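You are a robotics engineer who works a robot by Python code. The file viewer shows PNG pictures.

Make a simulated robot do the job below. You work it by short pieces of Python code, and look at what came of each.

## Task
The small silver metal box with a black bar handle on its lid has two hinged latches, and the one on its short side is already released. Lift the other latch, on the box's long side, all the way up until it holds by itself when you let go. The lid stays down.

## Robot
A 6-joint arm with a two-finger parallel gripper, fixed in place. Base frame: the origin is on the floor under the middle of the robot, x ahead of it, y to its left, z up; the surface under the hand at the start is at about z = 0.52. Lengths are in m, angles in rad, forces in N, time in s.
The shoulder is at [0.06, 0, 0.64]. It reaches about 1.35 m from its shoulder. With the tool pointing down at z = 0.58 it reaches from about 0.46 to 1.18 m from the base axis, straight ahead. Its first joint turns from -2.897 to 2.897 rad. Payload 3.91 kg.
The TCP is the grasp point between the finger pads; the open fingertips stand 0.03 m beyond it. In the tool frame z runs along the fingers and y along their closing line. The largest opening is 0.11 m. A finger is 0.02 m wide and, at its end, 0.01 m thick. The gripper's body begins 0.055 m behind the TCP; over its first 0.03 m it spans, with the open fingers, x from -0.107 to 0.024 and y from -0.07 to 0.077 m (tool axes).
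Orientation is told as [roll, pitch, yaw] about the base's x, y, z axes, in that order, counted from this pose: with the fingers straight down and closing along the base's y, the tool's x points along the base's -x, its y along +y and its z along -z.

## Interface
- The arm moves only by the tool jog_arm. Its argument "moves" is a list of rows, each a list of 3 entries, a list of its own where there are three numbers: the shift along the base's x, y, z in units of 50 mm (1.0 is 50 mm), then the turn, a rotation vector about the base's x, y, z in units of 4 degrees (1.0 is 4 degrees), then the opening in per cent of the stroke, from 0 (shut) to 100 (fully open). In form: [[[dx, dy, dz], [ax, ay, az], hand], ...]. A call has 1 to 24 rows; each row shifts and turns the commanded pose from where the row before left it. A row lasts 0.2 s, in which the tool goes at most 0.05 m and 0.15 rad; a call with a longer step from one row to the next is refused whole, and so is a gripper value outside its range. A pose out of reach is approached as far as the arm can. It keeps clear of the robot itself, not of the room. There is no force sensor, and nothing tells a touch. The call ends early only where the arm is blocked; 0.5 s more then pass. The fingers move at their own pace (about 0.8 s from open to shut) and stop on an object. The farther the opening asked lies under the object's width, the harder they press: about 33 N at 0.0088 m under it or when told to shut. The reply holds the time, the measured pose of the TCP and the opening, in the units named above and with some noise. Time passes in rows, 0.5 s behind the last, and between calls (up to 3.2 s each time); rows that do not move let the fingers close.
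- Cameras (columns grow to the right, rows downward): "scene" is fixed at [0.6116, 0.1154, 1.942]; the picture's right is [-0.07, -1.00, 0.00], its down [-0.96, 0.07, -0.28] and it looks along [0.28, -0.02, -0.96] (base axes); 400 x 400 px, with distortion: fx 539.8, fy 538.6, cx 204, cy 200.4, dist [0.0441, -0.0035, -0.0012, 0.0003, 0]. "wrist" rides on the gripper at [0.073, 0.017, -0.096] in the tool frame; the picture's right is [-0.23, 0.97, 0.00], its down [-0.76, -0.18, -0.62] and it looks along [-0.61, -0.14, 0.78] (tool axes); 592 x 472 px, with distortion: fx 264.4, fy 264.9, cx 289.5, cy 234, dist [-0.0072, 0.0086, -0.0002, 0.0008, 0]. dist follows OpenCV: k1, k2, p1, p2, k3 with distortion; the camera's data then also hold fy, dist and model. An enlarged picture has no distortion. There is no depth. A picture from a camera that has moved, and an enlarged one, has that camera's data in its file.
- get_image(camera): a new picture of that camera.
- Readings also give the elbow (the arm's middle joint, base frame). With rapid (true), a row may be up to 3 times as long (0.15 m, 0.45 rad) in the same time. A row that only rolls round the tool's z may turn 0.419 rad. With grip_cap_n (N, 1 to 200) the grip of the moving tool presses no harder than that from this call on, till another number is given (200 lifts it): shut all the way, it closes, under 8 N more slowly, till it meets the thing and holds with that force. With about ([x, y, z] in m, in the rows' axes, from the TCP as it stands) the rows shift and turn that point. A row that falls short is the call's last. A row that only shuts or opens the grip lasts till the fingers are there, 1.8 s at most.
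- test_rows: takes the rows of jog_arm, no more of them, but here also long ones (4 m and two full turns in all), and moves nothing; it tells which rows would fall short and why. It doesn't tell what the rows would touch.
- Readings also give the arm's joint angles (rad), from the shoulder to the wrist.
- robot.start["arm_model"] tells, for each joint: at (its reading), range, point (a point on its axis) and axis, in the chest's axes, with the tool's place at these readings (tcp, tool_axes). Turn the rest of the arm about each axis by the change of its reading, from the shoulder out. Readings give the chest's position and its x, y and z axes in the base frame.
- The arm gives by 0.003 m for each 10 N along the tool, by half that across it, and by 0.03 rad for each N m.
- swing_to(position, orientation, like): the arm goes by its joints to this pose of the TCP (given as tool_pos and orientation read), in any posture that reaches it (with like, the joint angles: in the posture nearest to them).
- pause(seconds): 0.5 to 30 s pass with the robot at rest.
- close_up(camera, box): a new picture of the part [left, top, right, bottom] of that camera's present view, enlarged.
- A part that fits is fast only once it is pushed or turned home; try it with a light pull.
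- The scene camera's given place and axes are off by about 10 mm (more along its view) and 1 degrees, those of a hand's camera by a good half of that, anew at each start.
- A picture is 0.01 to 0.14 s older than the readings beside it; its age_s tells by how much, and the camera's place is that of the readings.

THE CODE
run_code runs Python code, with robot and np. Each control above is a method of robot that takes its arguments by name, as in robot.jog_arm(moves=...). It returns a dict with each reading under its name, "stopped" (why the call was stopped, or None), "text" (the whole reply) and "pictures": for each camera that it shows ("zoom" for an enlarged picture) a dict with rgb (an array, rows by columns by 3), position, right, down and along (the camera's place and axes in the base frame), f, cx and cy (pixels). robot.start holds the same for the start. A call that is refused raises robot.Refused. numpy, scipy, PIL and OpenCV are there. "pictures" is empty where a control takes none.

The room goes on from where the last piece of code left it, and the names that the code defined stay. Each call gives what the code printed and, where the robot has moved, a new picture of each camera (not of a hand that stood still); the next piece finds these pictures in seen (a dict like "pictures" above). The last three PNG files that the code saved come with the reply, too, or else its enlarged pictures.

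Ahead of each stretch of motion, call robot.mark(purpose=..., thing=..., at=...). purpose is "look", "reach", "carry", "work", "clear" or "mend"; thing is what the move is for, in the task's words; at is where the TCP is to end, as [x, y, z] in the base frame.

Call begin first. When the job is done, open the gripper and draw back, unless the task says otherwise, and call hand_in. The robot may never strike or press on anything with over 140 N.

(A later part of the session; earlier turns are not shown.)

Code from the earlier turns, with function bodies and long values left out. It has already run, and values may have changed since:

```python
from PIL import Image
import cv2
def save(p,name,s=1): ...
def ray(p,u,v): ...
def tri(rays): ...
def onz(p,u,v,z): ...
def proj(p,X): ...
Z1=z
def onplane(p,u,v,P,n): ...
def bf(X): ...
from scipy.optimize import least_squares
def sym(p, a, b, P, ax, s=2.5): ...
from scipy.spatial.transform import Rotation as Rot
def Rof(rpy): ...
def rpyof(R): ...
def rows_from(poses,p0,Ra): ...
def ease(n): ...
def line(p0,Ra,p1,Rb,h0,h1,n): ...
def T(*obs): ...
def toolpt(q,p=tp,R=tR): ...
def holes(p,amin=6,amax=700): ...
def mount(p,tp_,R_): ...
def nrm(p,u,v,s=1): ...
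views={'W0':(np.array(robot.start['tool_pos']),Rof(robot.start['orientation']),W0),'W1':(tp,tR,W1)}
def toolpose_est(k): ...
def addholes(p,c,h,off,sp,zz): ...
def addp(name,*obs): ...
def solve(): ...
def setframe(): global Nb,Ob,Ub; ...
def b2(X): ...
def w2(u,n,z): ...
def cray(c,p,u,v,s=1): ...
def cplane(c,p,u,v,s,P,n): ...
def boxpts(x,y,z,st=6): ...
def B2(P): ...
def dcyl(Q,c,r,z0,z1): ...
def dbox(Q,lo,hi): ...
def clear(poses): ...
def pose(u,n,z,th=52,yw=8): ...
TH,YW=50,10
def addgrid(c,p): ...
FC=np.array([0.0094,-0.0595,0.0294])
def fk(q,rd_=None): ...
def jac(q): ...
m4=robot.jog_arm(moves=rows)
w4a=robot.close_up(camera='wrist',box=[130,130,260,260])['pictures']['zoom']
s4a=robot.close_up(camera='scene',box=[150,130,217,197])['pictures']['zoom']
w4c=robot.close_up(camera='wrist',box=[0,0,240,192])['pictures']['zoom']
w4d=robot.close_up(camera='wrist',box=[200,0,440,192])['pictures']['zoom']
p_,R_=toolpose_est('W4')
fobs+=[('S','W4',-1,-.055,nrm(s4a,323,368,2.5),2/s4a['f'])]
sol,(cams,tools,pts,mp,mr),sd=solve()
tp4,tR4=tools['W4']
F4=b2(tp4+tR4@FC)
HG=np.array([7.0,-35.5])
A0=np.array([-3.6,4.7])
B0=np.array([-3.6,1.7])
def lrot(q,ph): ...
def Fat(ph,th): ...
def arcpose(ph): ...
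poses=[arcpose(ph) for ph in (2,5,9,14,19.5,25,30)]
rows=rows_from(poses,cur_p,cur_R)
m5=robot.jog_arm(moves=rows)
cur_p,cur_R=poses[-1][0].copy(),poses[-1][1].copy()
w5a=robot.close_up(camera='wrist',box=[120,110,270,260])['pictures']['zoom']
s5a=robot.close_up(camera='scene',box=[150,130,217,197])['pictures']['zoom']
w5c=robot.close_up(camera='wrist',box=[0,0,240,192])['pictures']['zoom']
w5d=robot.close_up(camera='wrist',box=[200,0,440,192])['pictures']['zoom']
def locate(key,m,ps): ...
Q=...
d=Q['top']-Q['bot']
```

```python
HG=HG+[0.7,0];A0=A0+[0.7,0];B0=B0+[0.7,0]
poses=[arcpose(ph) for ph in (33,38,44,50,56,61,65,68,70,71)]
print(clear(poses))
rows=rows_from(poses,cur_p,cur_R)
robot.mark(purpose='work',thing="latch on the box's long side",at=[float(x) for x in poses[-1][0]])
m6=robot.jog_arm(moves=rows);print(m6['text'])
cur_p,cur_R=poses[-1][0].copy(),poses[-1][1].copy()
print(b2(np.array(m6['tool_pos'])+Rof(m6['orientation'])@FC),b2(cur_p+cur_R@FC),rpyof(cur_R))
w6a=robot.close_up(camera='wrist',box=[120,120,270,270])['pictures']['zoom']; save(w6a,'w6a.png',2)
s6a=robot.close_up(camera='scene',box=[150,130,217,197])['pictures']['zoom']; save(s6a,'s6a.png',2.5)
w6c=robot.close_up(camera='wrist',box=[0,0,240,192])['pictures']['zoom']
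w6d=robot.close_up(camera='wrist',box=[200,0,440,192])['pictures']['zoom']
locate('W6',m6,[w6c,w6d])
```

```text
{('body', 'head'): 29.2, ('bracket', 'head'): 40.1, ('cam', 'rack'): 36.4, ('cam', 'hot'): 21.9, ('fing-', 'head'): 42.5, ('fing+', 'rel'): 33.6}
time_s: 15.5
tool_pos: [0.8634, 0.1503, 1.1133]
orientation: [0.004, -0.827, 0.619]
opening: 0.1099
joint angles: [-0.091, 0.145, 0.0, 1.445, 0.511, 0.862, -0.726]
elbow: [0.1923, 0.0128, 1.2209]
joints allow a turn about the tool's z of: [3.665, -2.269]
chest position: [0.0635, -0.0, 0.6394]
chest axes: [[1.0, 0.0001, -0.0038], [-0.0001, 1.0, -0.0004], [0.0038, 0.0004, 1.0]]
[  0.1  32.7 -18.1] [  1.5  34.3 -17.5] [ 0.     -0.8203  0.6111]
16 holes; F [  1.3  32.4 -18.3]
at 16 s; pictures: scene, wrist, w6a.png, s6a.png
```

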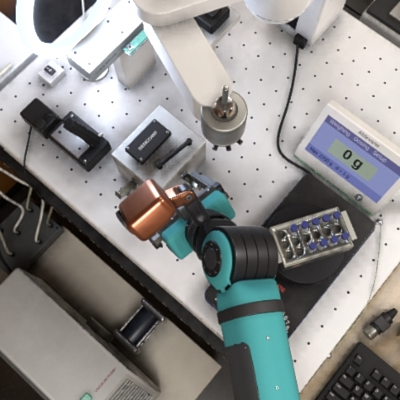

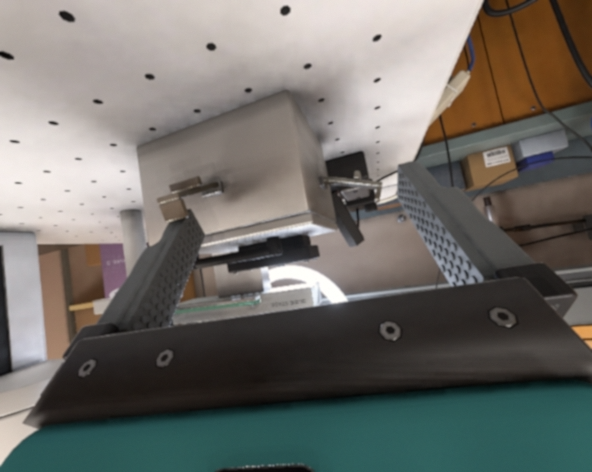

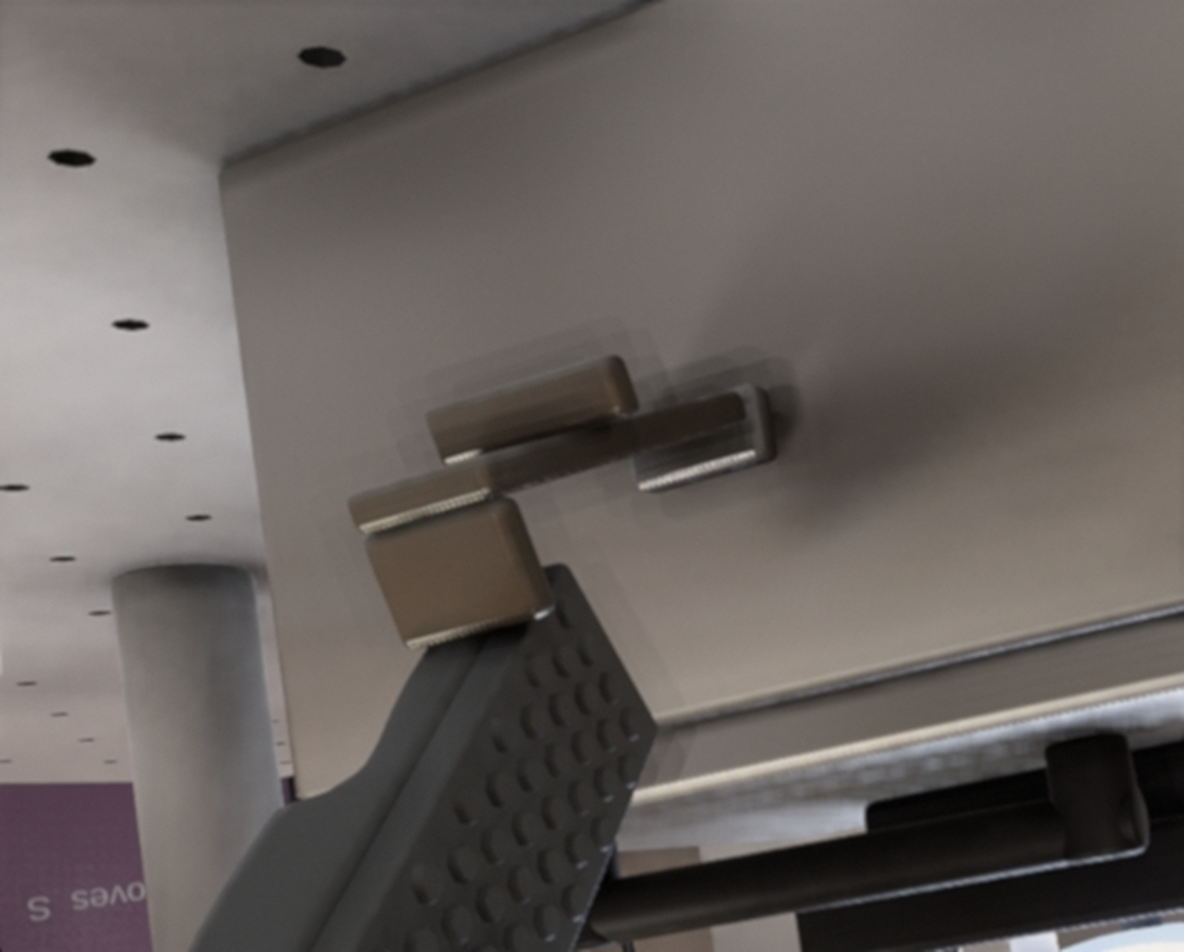

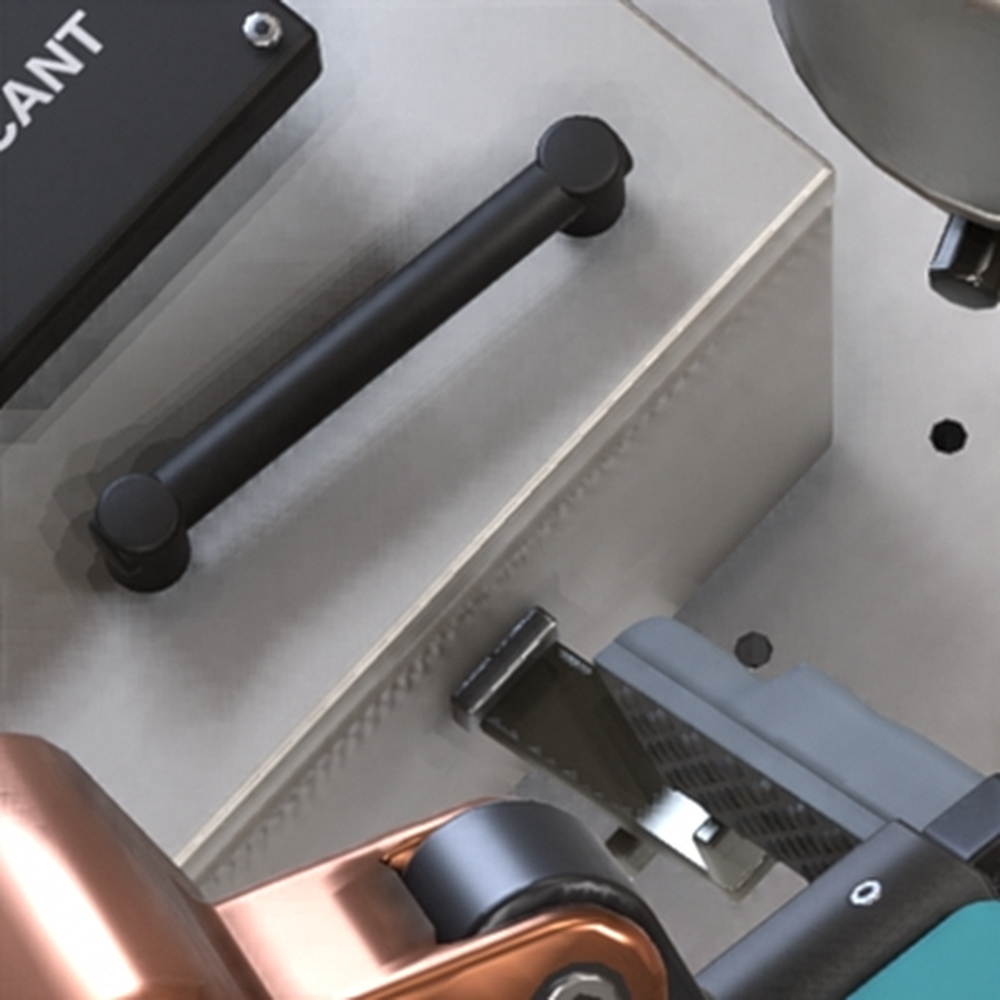

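```python
Q={n:b2(cplane('W6',w6a,*uv,2,w2(uu,0,0),Ub)) for n,uv,uu in [('bot',(738,393),-6.3),('top',(482,457),-6.3),('hook',(541,614),-6.3),('topR',(349,497),6.6),('hookR',(409,647),6.6)]}
print(Q);d=Q['top']-Q['bot'];print(np.degrees(np.arctan2(d[1],d[2])))
for k,X in [('tip',tri([cray('W6',w6a,482,457,2),cray('S',s6a,738,900,2.5)])),('hook',tri([cray('W6',w6a,541,614,2),cray('S',s6a,708,842,2.5)]))]:
    print(k,b2(X[0]),X[1]);q=b2(X[0])[1:]-[8.2,-35.5];q0=(np.array([8.8,4.5]) if k=='tip' else np.array([-3.6,4.7]))-[7,-35.5]
    print(np.degrees(np.arctan2(*q)-np.arctan2(*q0)),np.linalg.norm(q),np.linalg.norm(q0))
print('scene corner',b2(cplane('S',s6a,832,170,2.5,Ob,np.array([0,0,1]))))
print('scene bottom',b2(cplane('S',s6a,832,443,2.5,w2(0,0,-84),np.array([0,0,1]))))
w6e=robot.close_up(camera='wrist',box=[290,130,410,226])['pictures']['zoom']; save(w6e,'w6e.png',2)
s6b=robot.close_up(camera='scene',box=[100,95,220,215])['pictures']['zoom']
Image.fromarray(np.hstack([Z1['rgb'],s6b['rgb']])).resize((1600,800),Image.LANCZOS).save('cmp.png')
```

```text
{'bot': array([ -6.3,   5.3, -38.6]), 'top': array([ -6.3,  44.3, -24.7]), 'hook': array([ -6.3,  39.9, -12.3]), 'topR': array([  6.6,  45. , -24.4]), 'hookR': array([  6.6,  40.7, -12.2])}
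70.38341121177412
tip [ -6.8  45.5 -24.3] [0.00036957975018188843, 0.0003695797501819334]
70.71009249984039 38.94521793494035 40.040479517608176
hook [ -6.7  41.1 -12.1] [0.0003705263753001084, 0.00037052637530004086]
69.34942596724908 40.372886941609714 41.57403035549958
scene corner [61.5  1.7  0. ]
scene bottom [ 60.9   2.2 -84. ]
at 16 s; pictures: w6e.png, cmp.png
```

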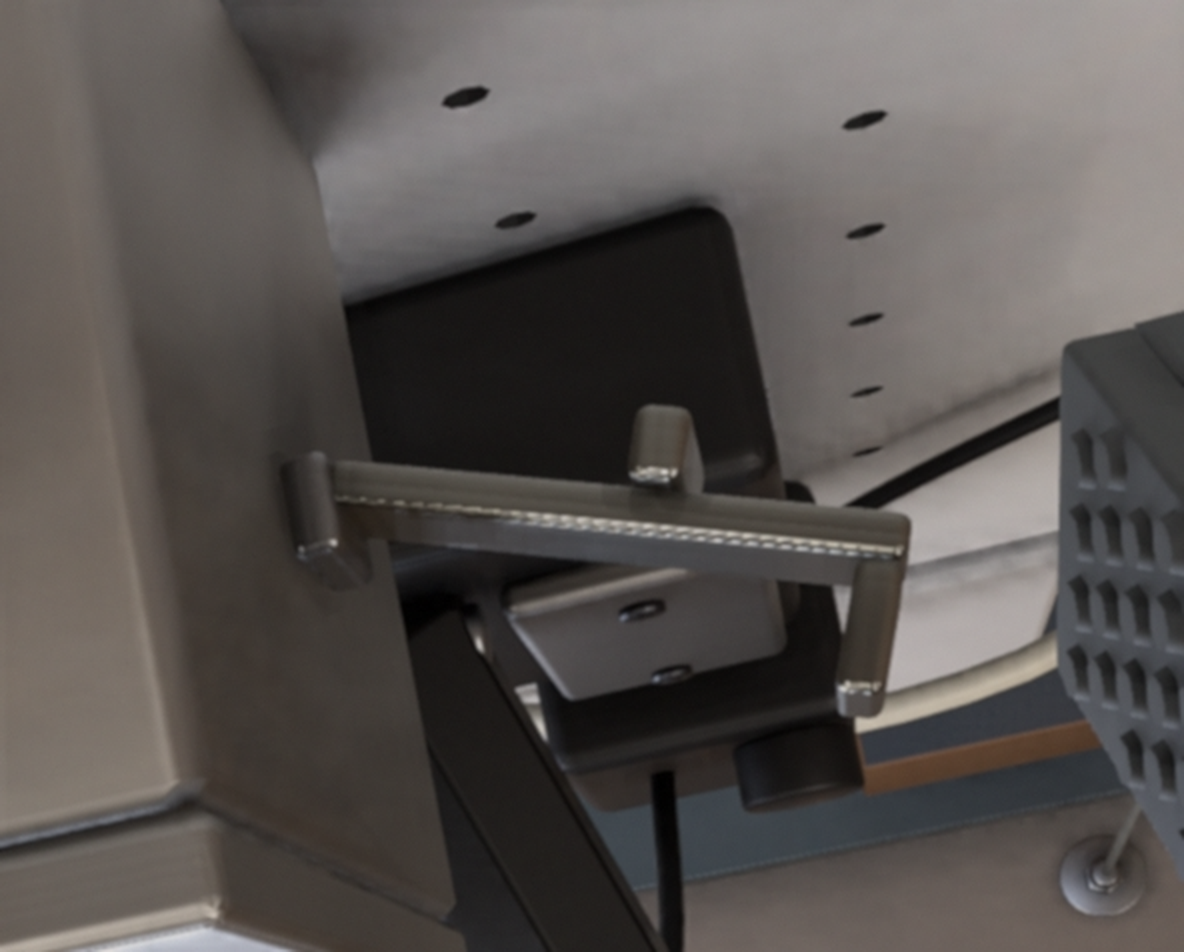

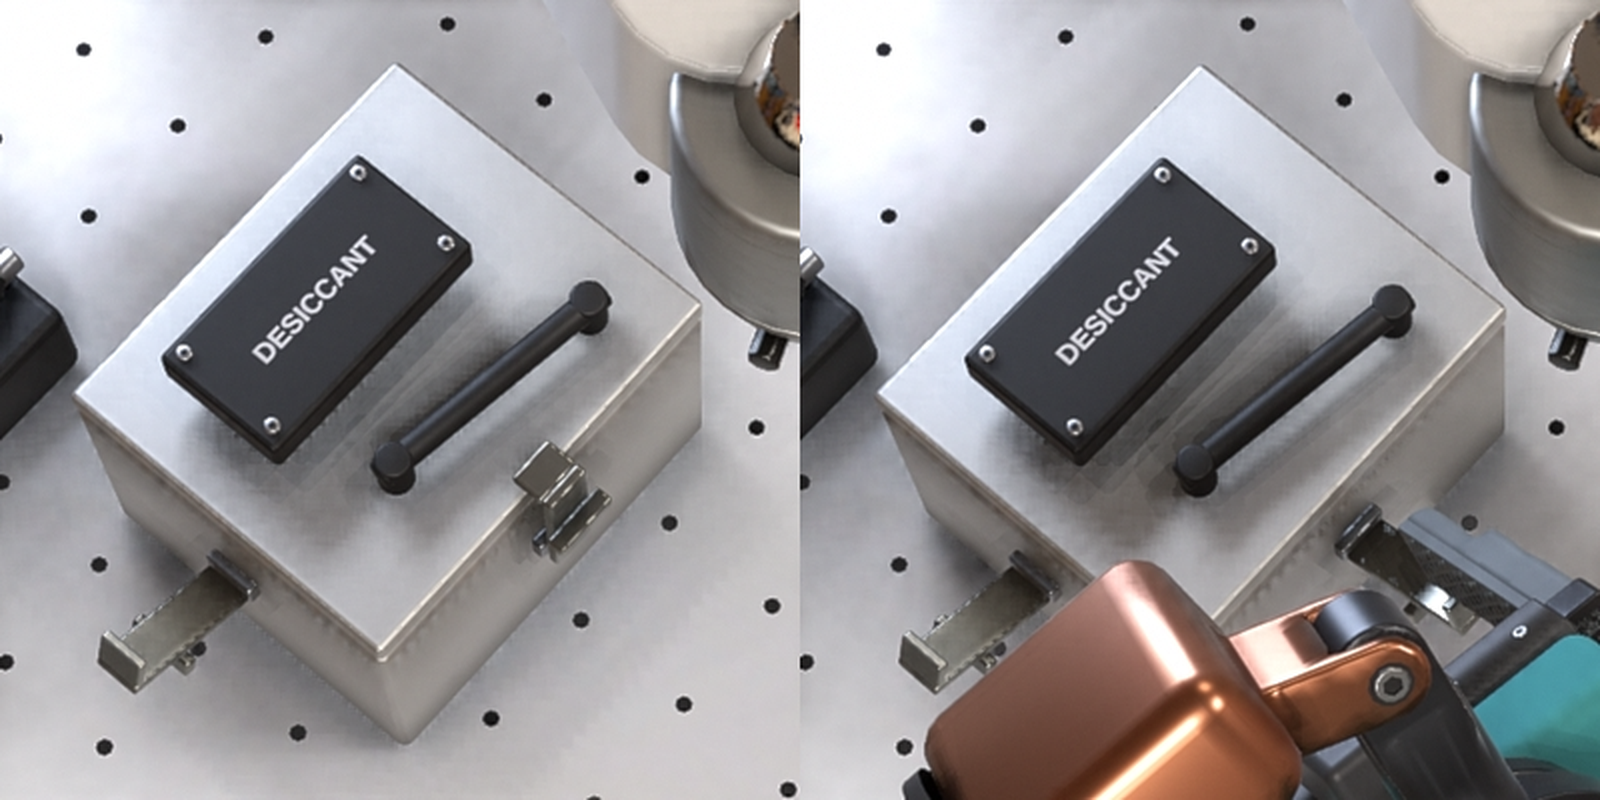

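```python
d=w2(0,1.3,-2.7)-Ob
rows=[[[float(x) for x in d/3/0.05],[0,0,0],100]]*3
robot.mark(purpose='work',thing="latch on the box's long side",at=[float(x) for x in cur_p+d])
m7=robot.jog_arm(moves=rows);print(m7['text']);cur_p=cur_p+d
print(b2(np.array(m7['tool_pos'])+Rof(m7['orientation'])@FC),b2(cur_p+cur_R@FC),rpyof(cur_R))
w7a=robot.close_up(camera='wrist',box=[120,120,270,270])['pictures']['zoom']; save(w7a,'w7a.png',2)
s7a=robot.close_up(camera='scene',box=[150,130,217,197])['pictures']['zoom']; save(s7a,'s7a.png',2.5)
w7c=robot.close_up(camera='wrist',box=[0,0,240,192])['pictures']['zoom']
w7d=robot.close_up(camera='wrist',box=[200,0,440,192])['pictures']['zoom']
locate('W7',m7,[w7c,w7d])
```

```text
time_s: 16.6
tool_pos: [0.863, 0.1496, 1.1128]
orientation: [-0.005, -0.824, 0.622]
opening: 0.1098
joint angles: [-0.091, 0.143, 0.0, 1.449, 0.506, 0.86, -0.726]
elbow: [0.189, 0.0125, 1.22]
joints allow a turn about the tool's z of: [3.665, -2.269]
chest position: [0.0634, 0.0001, 0.6394]
chest axes: [[1.0, 0.0001, -0.0037], [-0.0001, 1.0, -0.0005], [0.0037, 0.0005, 1.0]]
[  0.4  33.8 -18.3] [  1.5  35.6 -20.2] [ 0.     -0.8203  0.6111]
16 holes; F [  0.8  33.9 -18.7]
at 17 s; pictures: scene, wrist, w7a.png, s7a.png
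```

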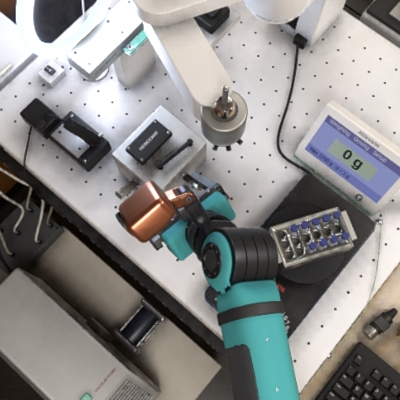

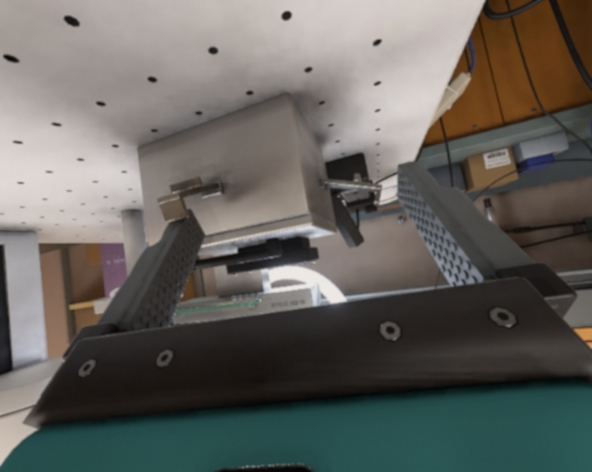

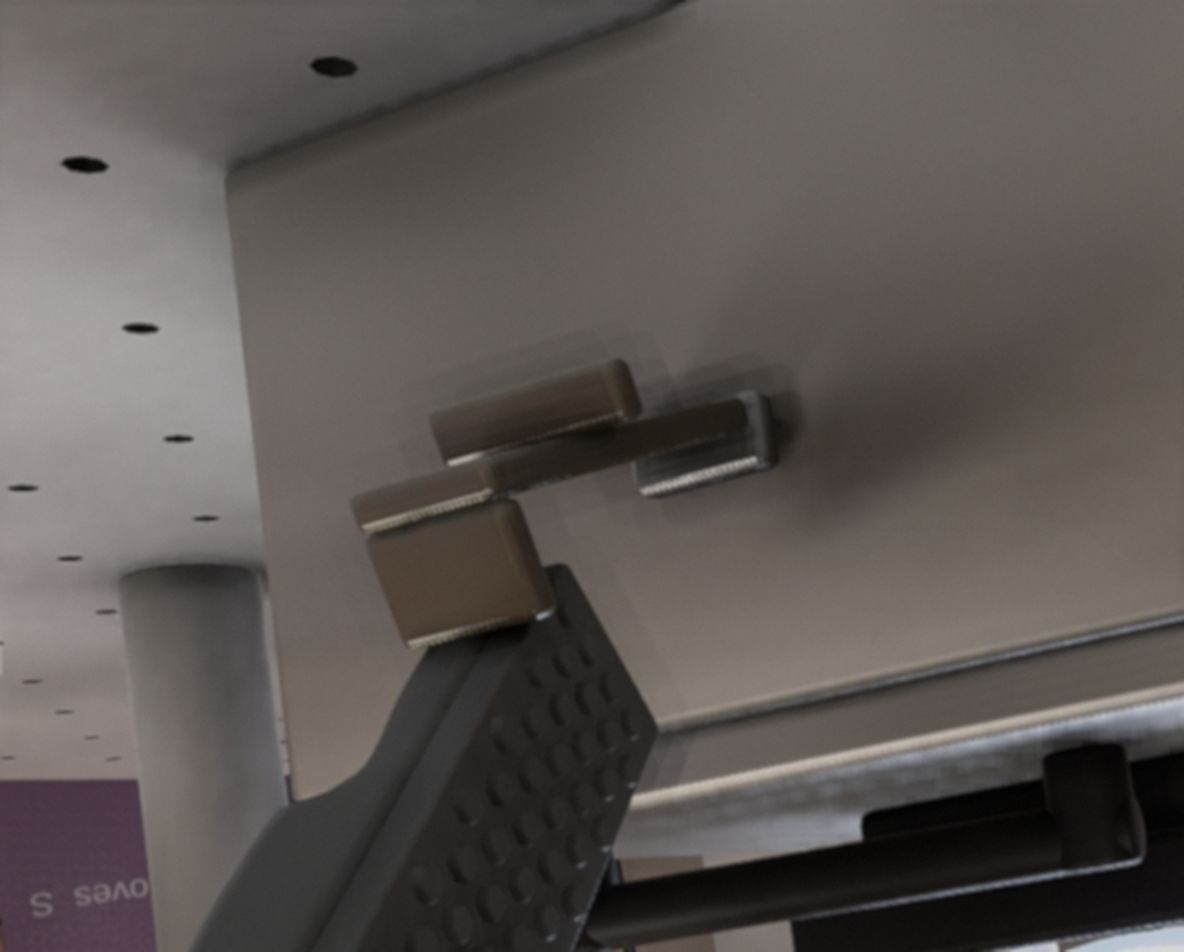

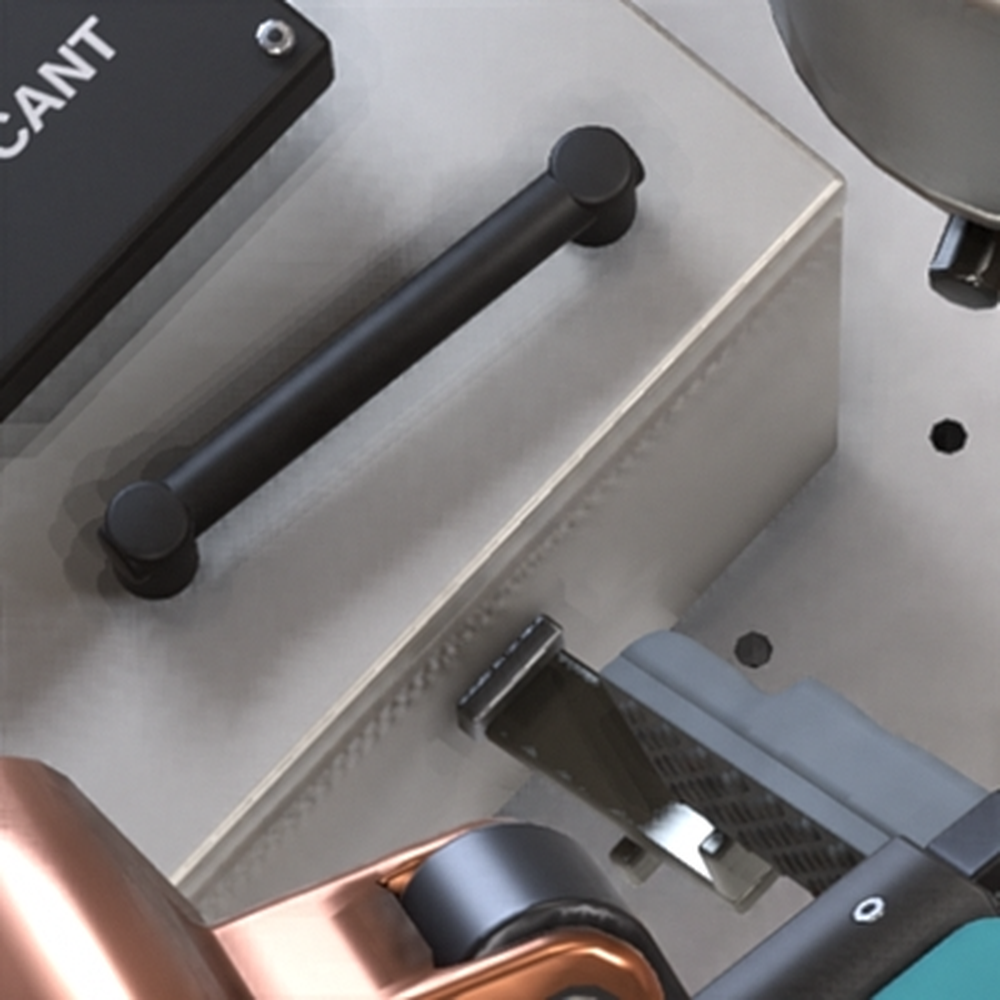

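```python
F0=b2(cur_p+cur_R@FC)
way=[(0,-0.6,1.5),(0,-1.2,4.5),(-0.5,-1.0,10),(-3,2,19),(-9,10,33),(-18,22,51),(-28,35,69),(-36,46,84),(-41,52,93),(-43,54,96)]
poses=[(cur_p+(w2(*w)-Ob),cur_R,100) for w in way]
print(clear(poses))
rows=rows_from(poses,cur_p,cur_R)
robot.mark(purpose='clear',thing="latch on the box's long side",at=[float(x) for x in poses[-1][0]])
m8=robot.jog_arm(moves=rows);print(m8['text']);cur_p=poses[-1][0].copy()
s8=robot.close_up(camera='scene',box=[100,95,220,215])['pictures']['zoom']
Image.fromarray(np.hstack([Z1['rgb'],s8['rgb']])).resize((1600,800),Image.LANCZOS).save('cmp.png')
w8a=robot.close_up(camera='wrist',box=[130,50,350,226])['pictures']['zoom']; save(w8a,'w8a.png',2)
s8a=robot.close_up(camera='scene',box=[150,130,217,197])['pictures']['zoom']; save(s8a,'s8a.png',2.5)
```

```text
{('bracket', 'head'): 40.1, ('cam', 'rack'): 36.2, ('cam', 'hot'): 20.7, ('fing+', 'rel'): 44.3, ('body', 'head'): 38.2}
time_s: 19.0
tool_pos: [0.7967, 0.1408, 1.2068]
orientation: [0.006, -0.821, 0.605]
opening: 0.1099
joint angles: [-0.087, 0.051, 0.0, 1.386, 0.452, 1.004, -0.627]
elbow: [0.1339, 0.008, 1.2283]
joints allow a turn about the tool's z of: [3.491, -2.269]
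chest position: [0.063, -0.0001, 0.6394]
chest axes: [[1.0, 0.0, -0.0032], [0.0, 1.0, -0.0003], [0.0032, 0.0003, 1.0]]
at 19 s; pictures: scene, wrist, cmp.png, w8a.png, s8a.png
```

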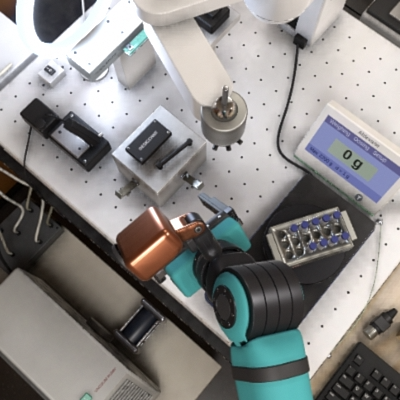

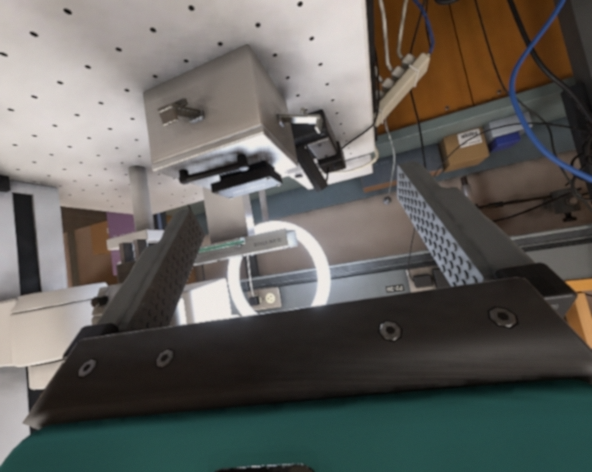

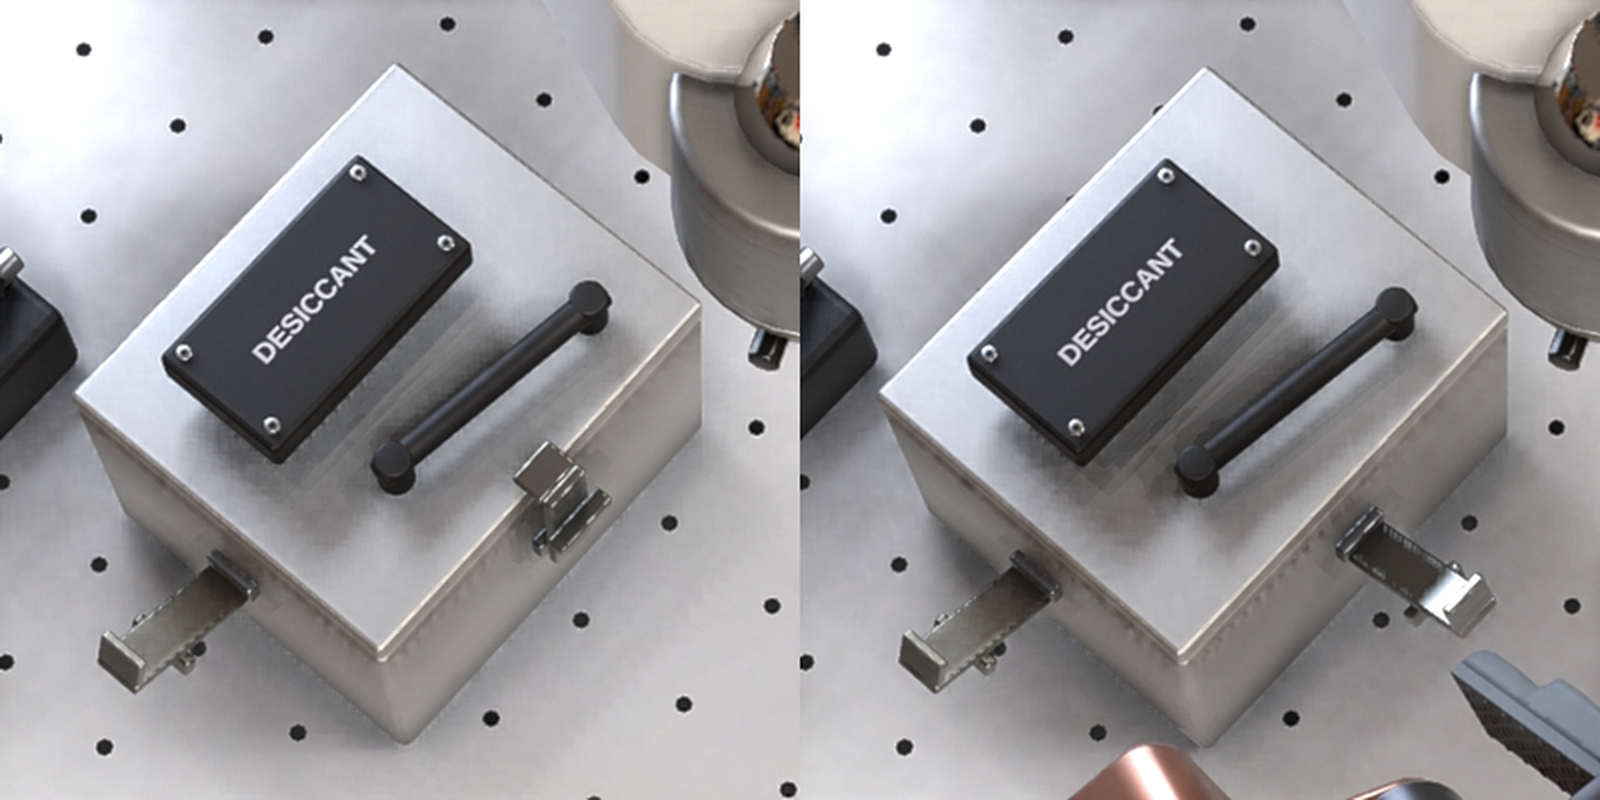

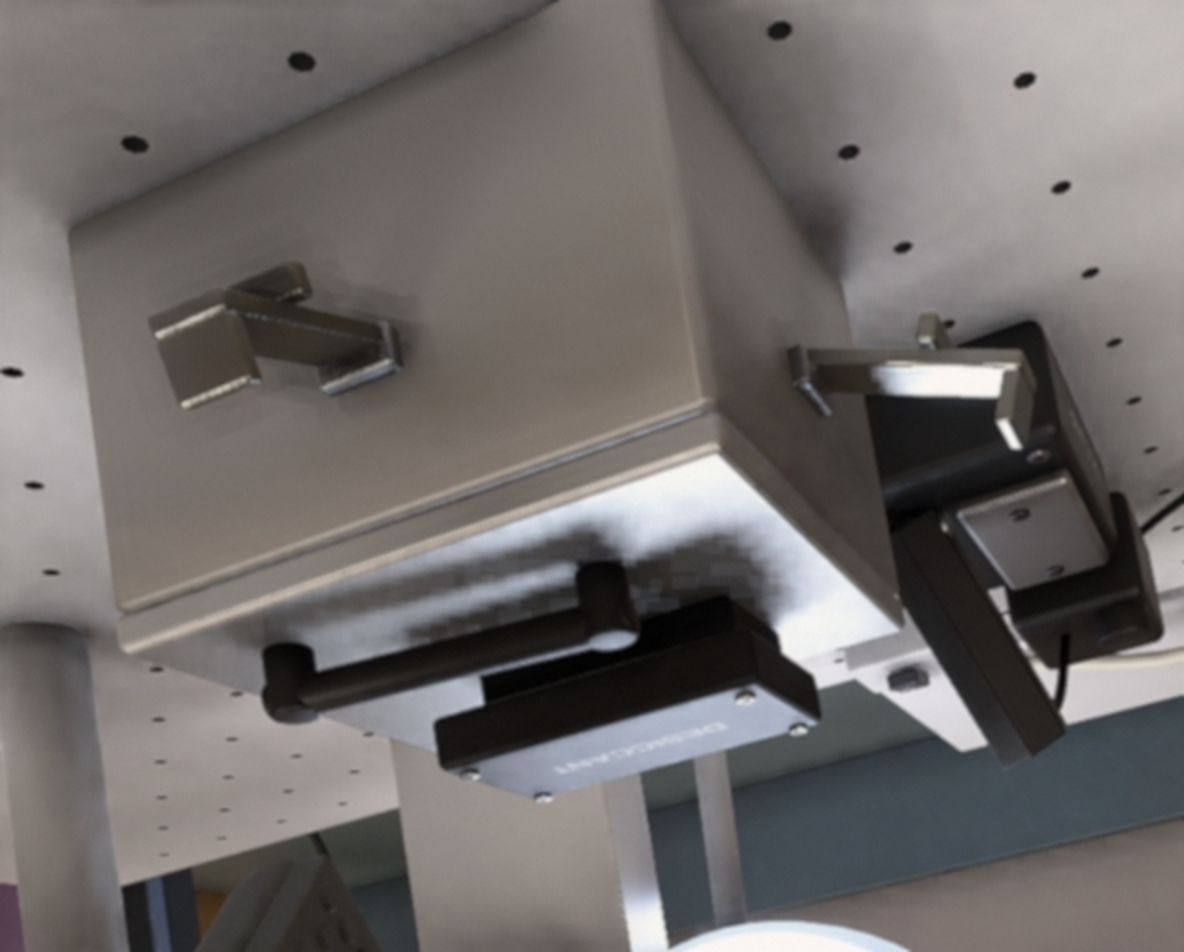

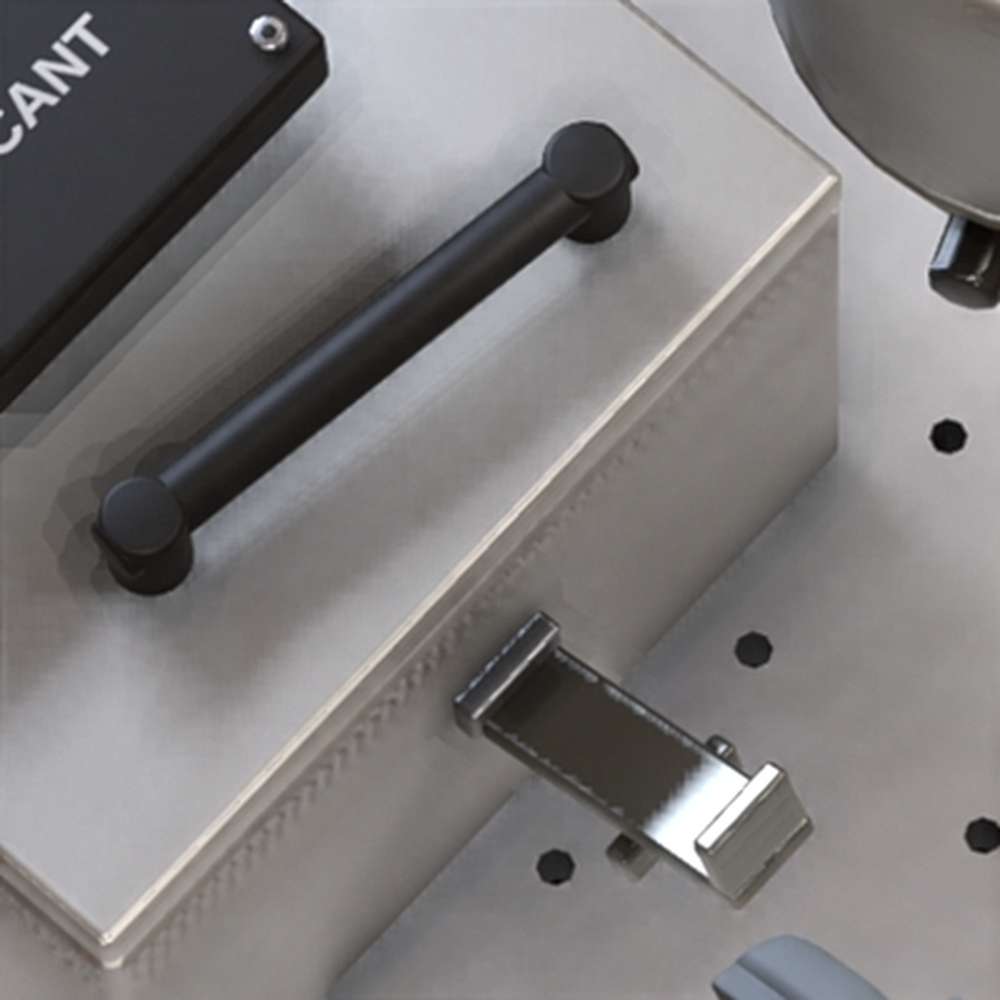

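```python
m9=robot.pause(seconds=2)
w9a=robot.close_up(camera='wrist',box=[130,50,350,226])['pictures']['zoom']
s9a=robot.close_up(camera='scene',box=[150,130,217,197])['pictures']['zoom']; save(s9a,'s9a.png',2)
w9c=robot.close_up(camera='wrist',box=[0,0,240,192])['pictures']['zoom']
w9d=robot.close_up(camera='wrist',box=[200,0,440,192])['pictures']['zoom']
locate('W9',m9,[w9c,w9d])
tip=b2(tri([cray('W9',w9a,222,288,2),cray('S',s9a,740,906,2.5)])[0])
root=b2(cplane('W9',w9a,378,324,2,w2(tip[0],0,0),Ub));d=tip-root
print('long side latch',tip,root,np.degrees(np.arctan2(d[1],d[2])))
a_=b2(cplane('W9',w9a,1023,350,2,w2(0,-45.3,0),Nb));b_=b2(cplane('W9',w9a,808,350,2,w2(0,-45.3,0),Nb));d=a_-b_
print('short side latch',np.degrees(np.arctan2(-d[0],d[2])))
print('box corner',b2(cplane('S',s9a,839,177,2.5,Ob,np.array([0,0,1]))))
g8=cv2.cvtColor(s8a['rgb'],cv2.COLOR_RGB2GRAY)[280:375,265:335].astype(np.float32);g9=cv2.cvtColor(s9a['rgb'],cv2.COLOR_RGB2GRAY)[280:375,265:335].astype(np.float32)
print('latch drift px',cv2.phaseCorrelate(g8,g9))
```

```text
31 holes; F [-40.8  87.9  74.5]
long side latch [ -7.7  46.1 -23.7] [ -7.7   6.8 -38. ] 70.00518851819889
short side latch 70.33717000371324
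box corner [61.3  2.9  0. ]
latch drift px ((-0.00478266932073268, 0.02338262469766761), 1.0050103228401255)
at 21 s; pictures: scene, wrist, s9a.png
```

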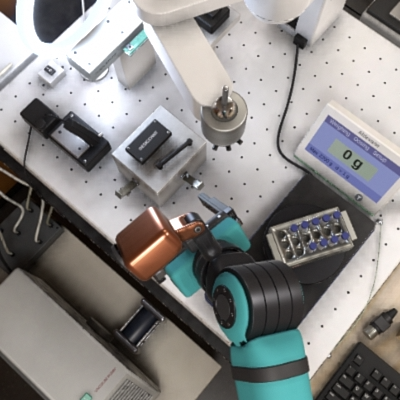

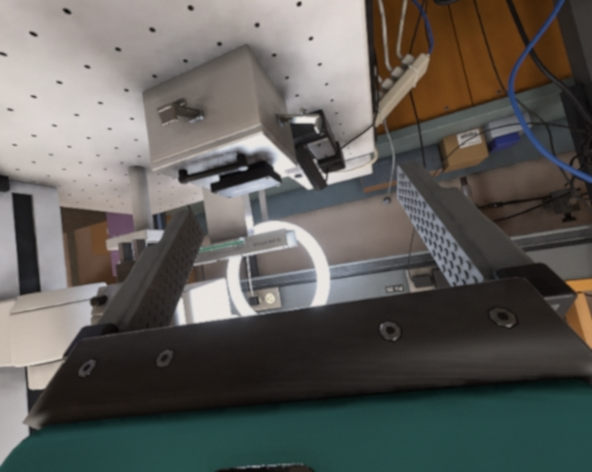

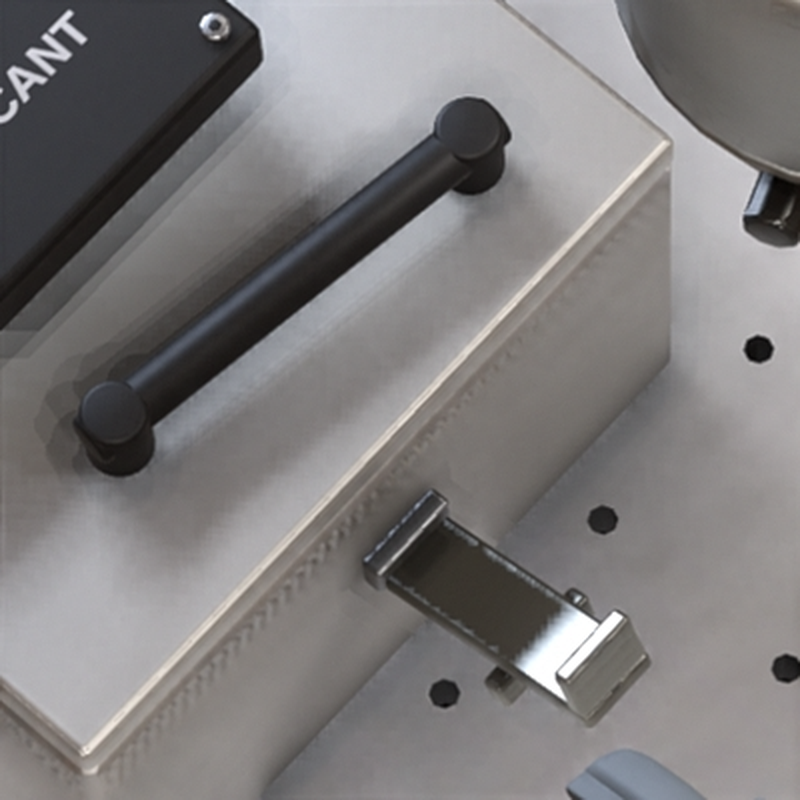

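Request:
hand_in()

```text
Handed in.
```

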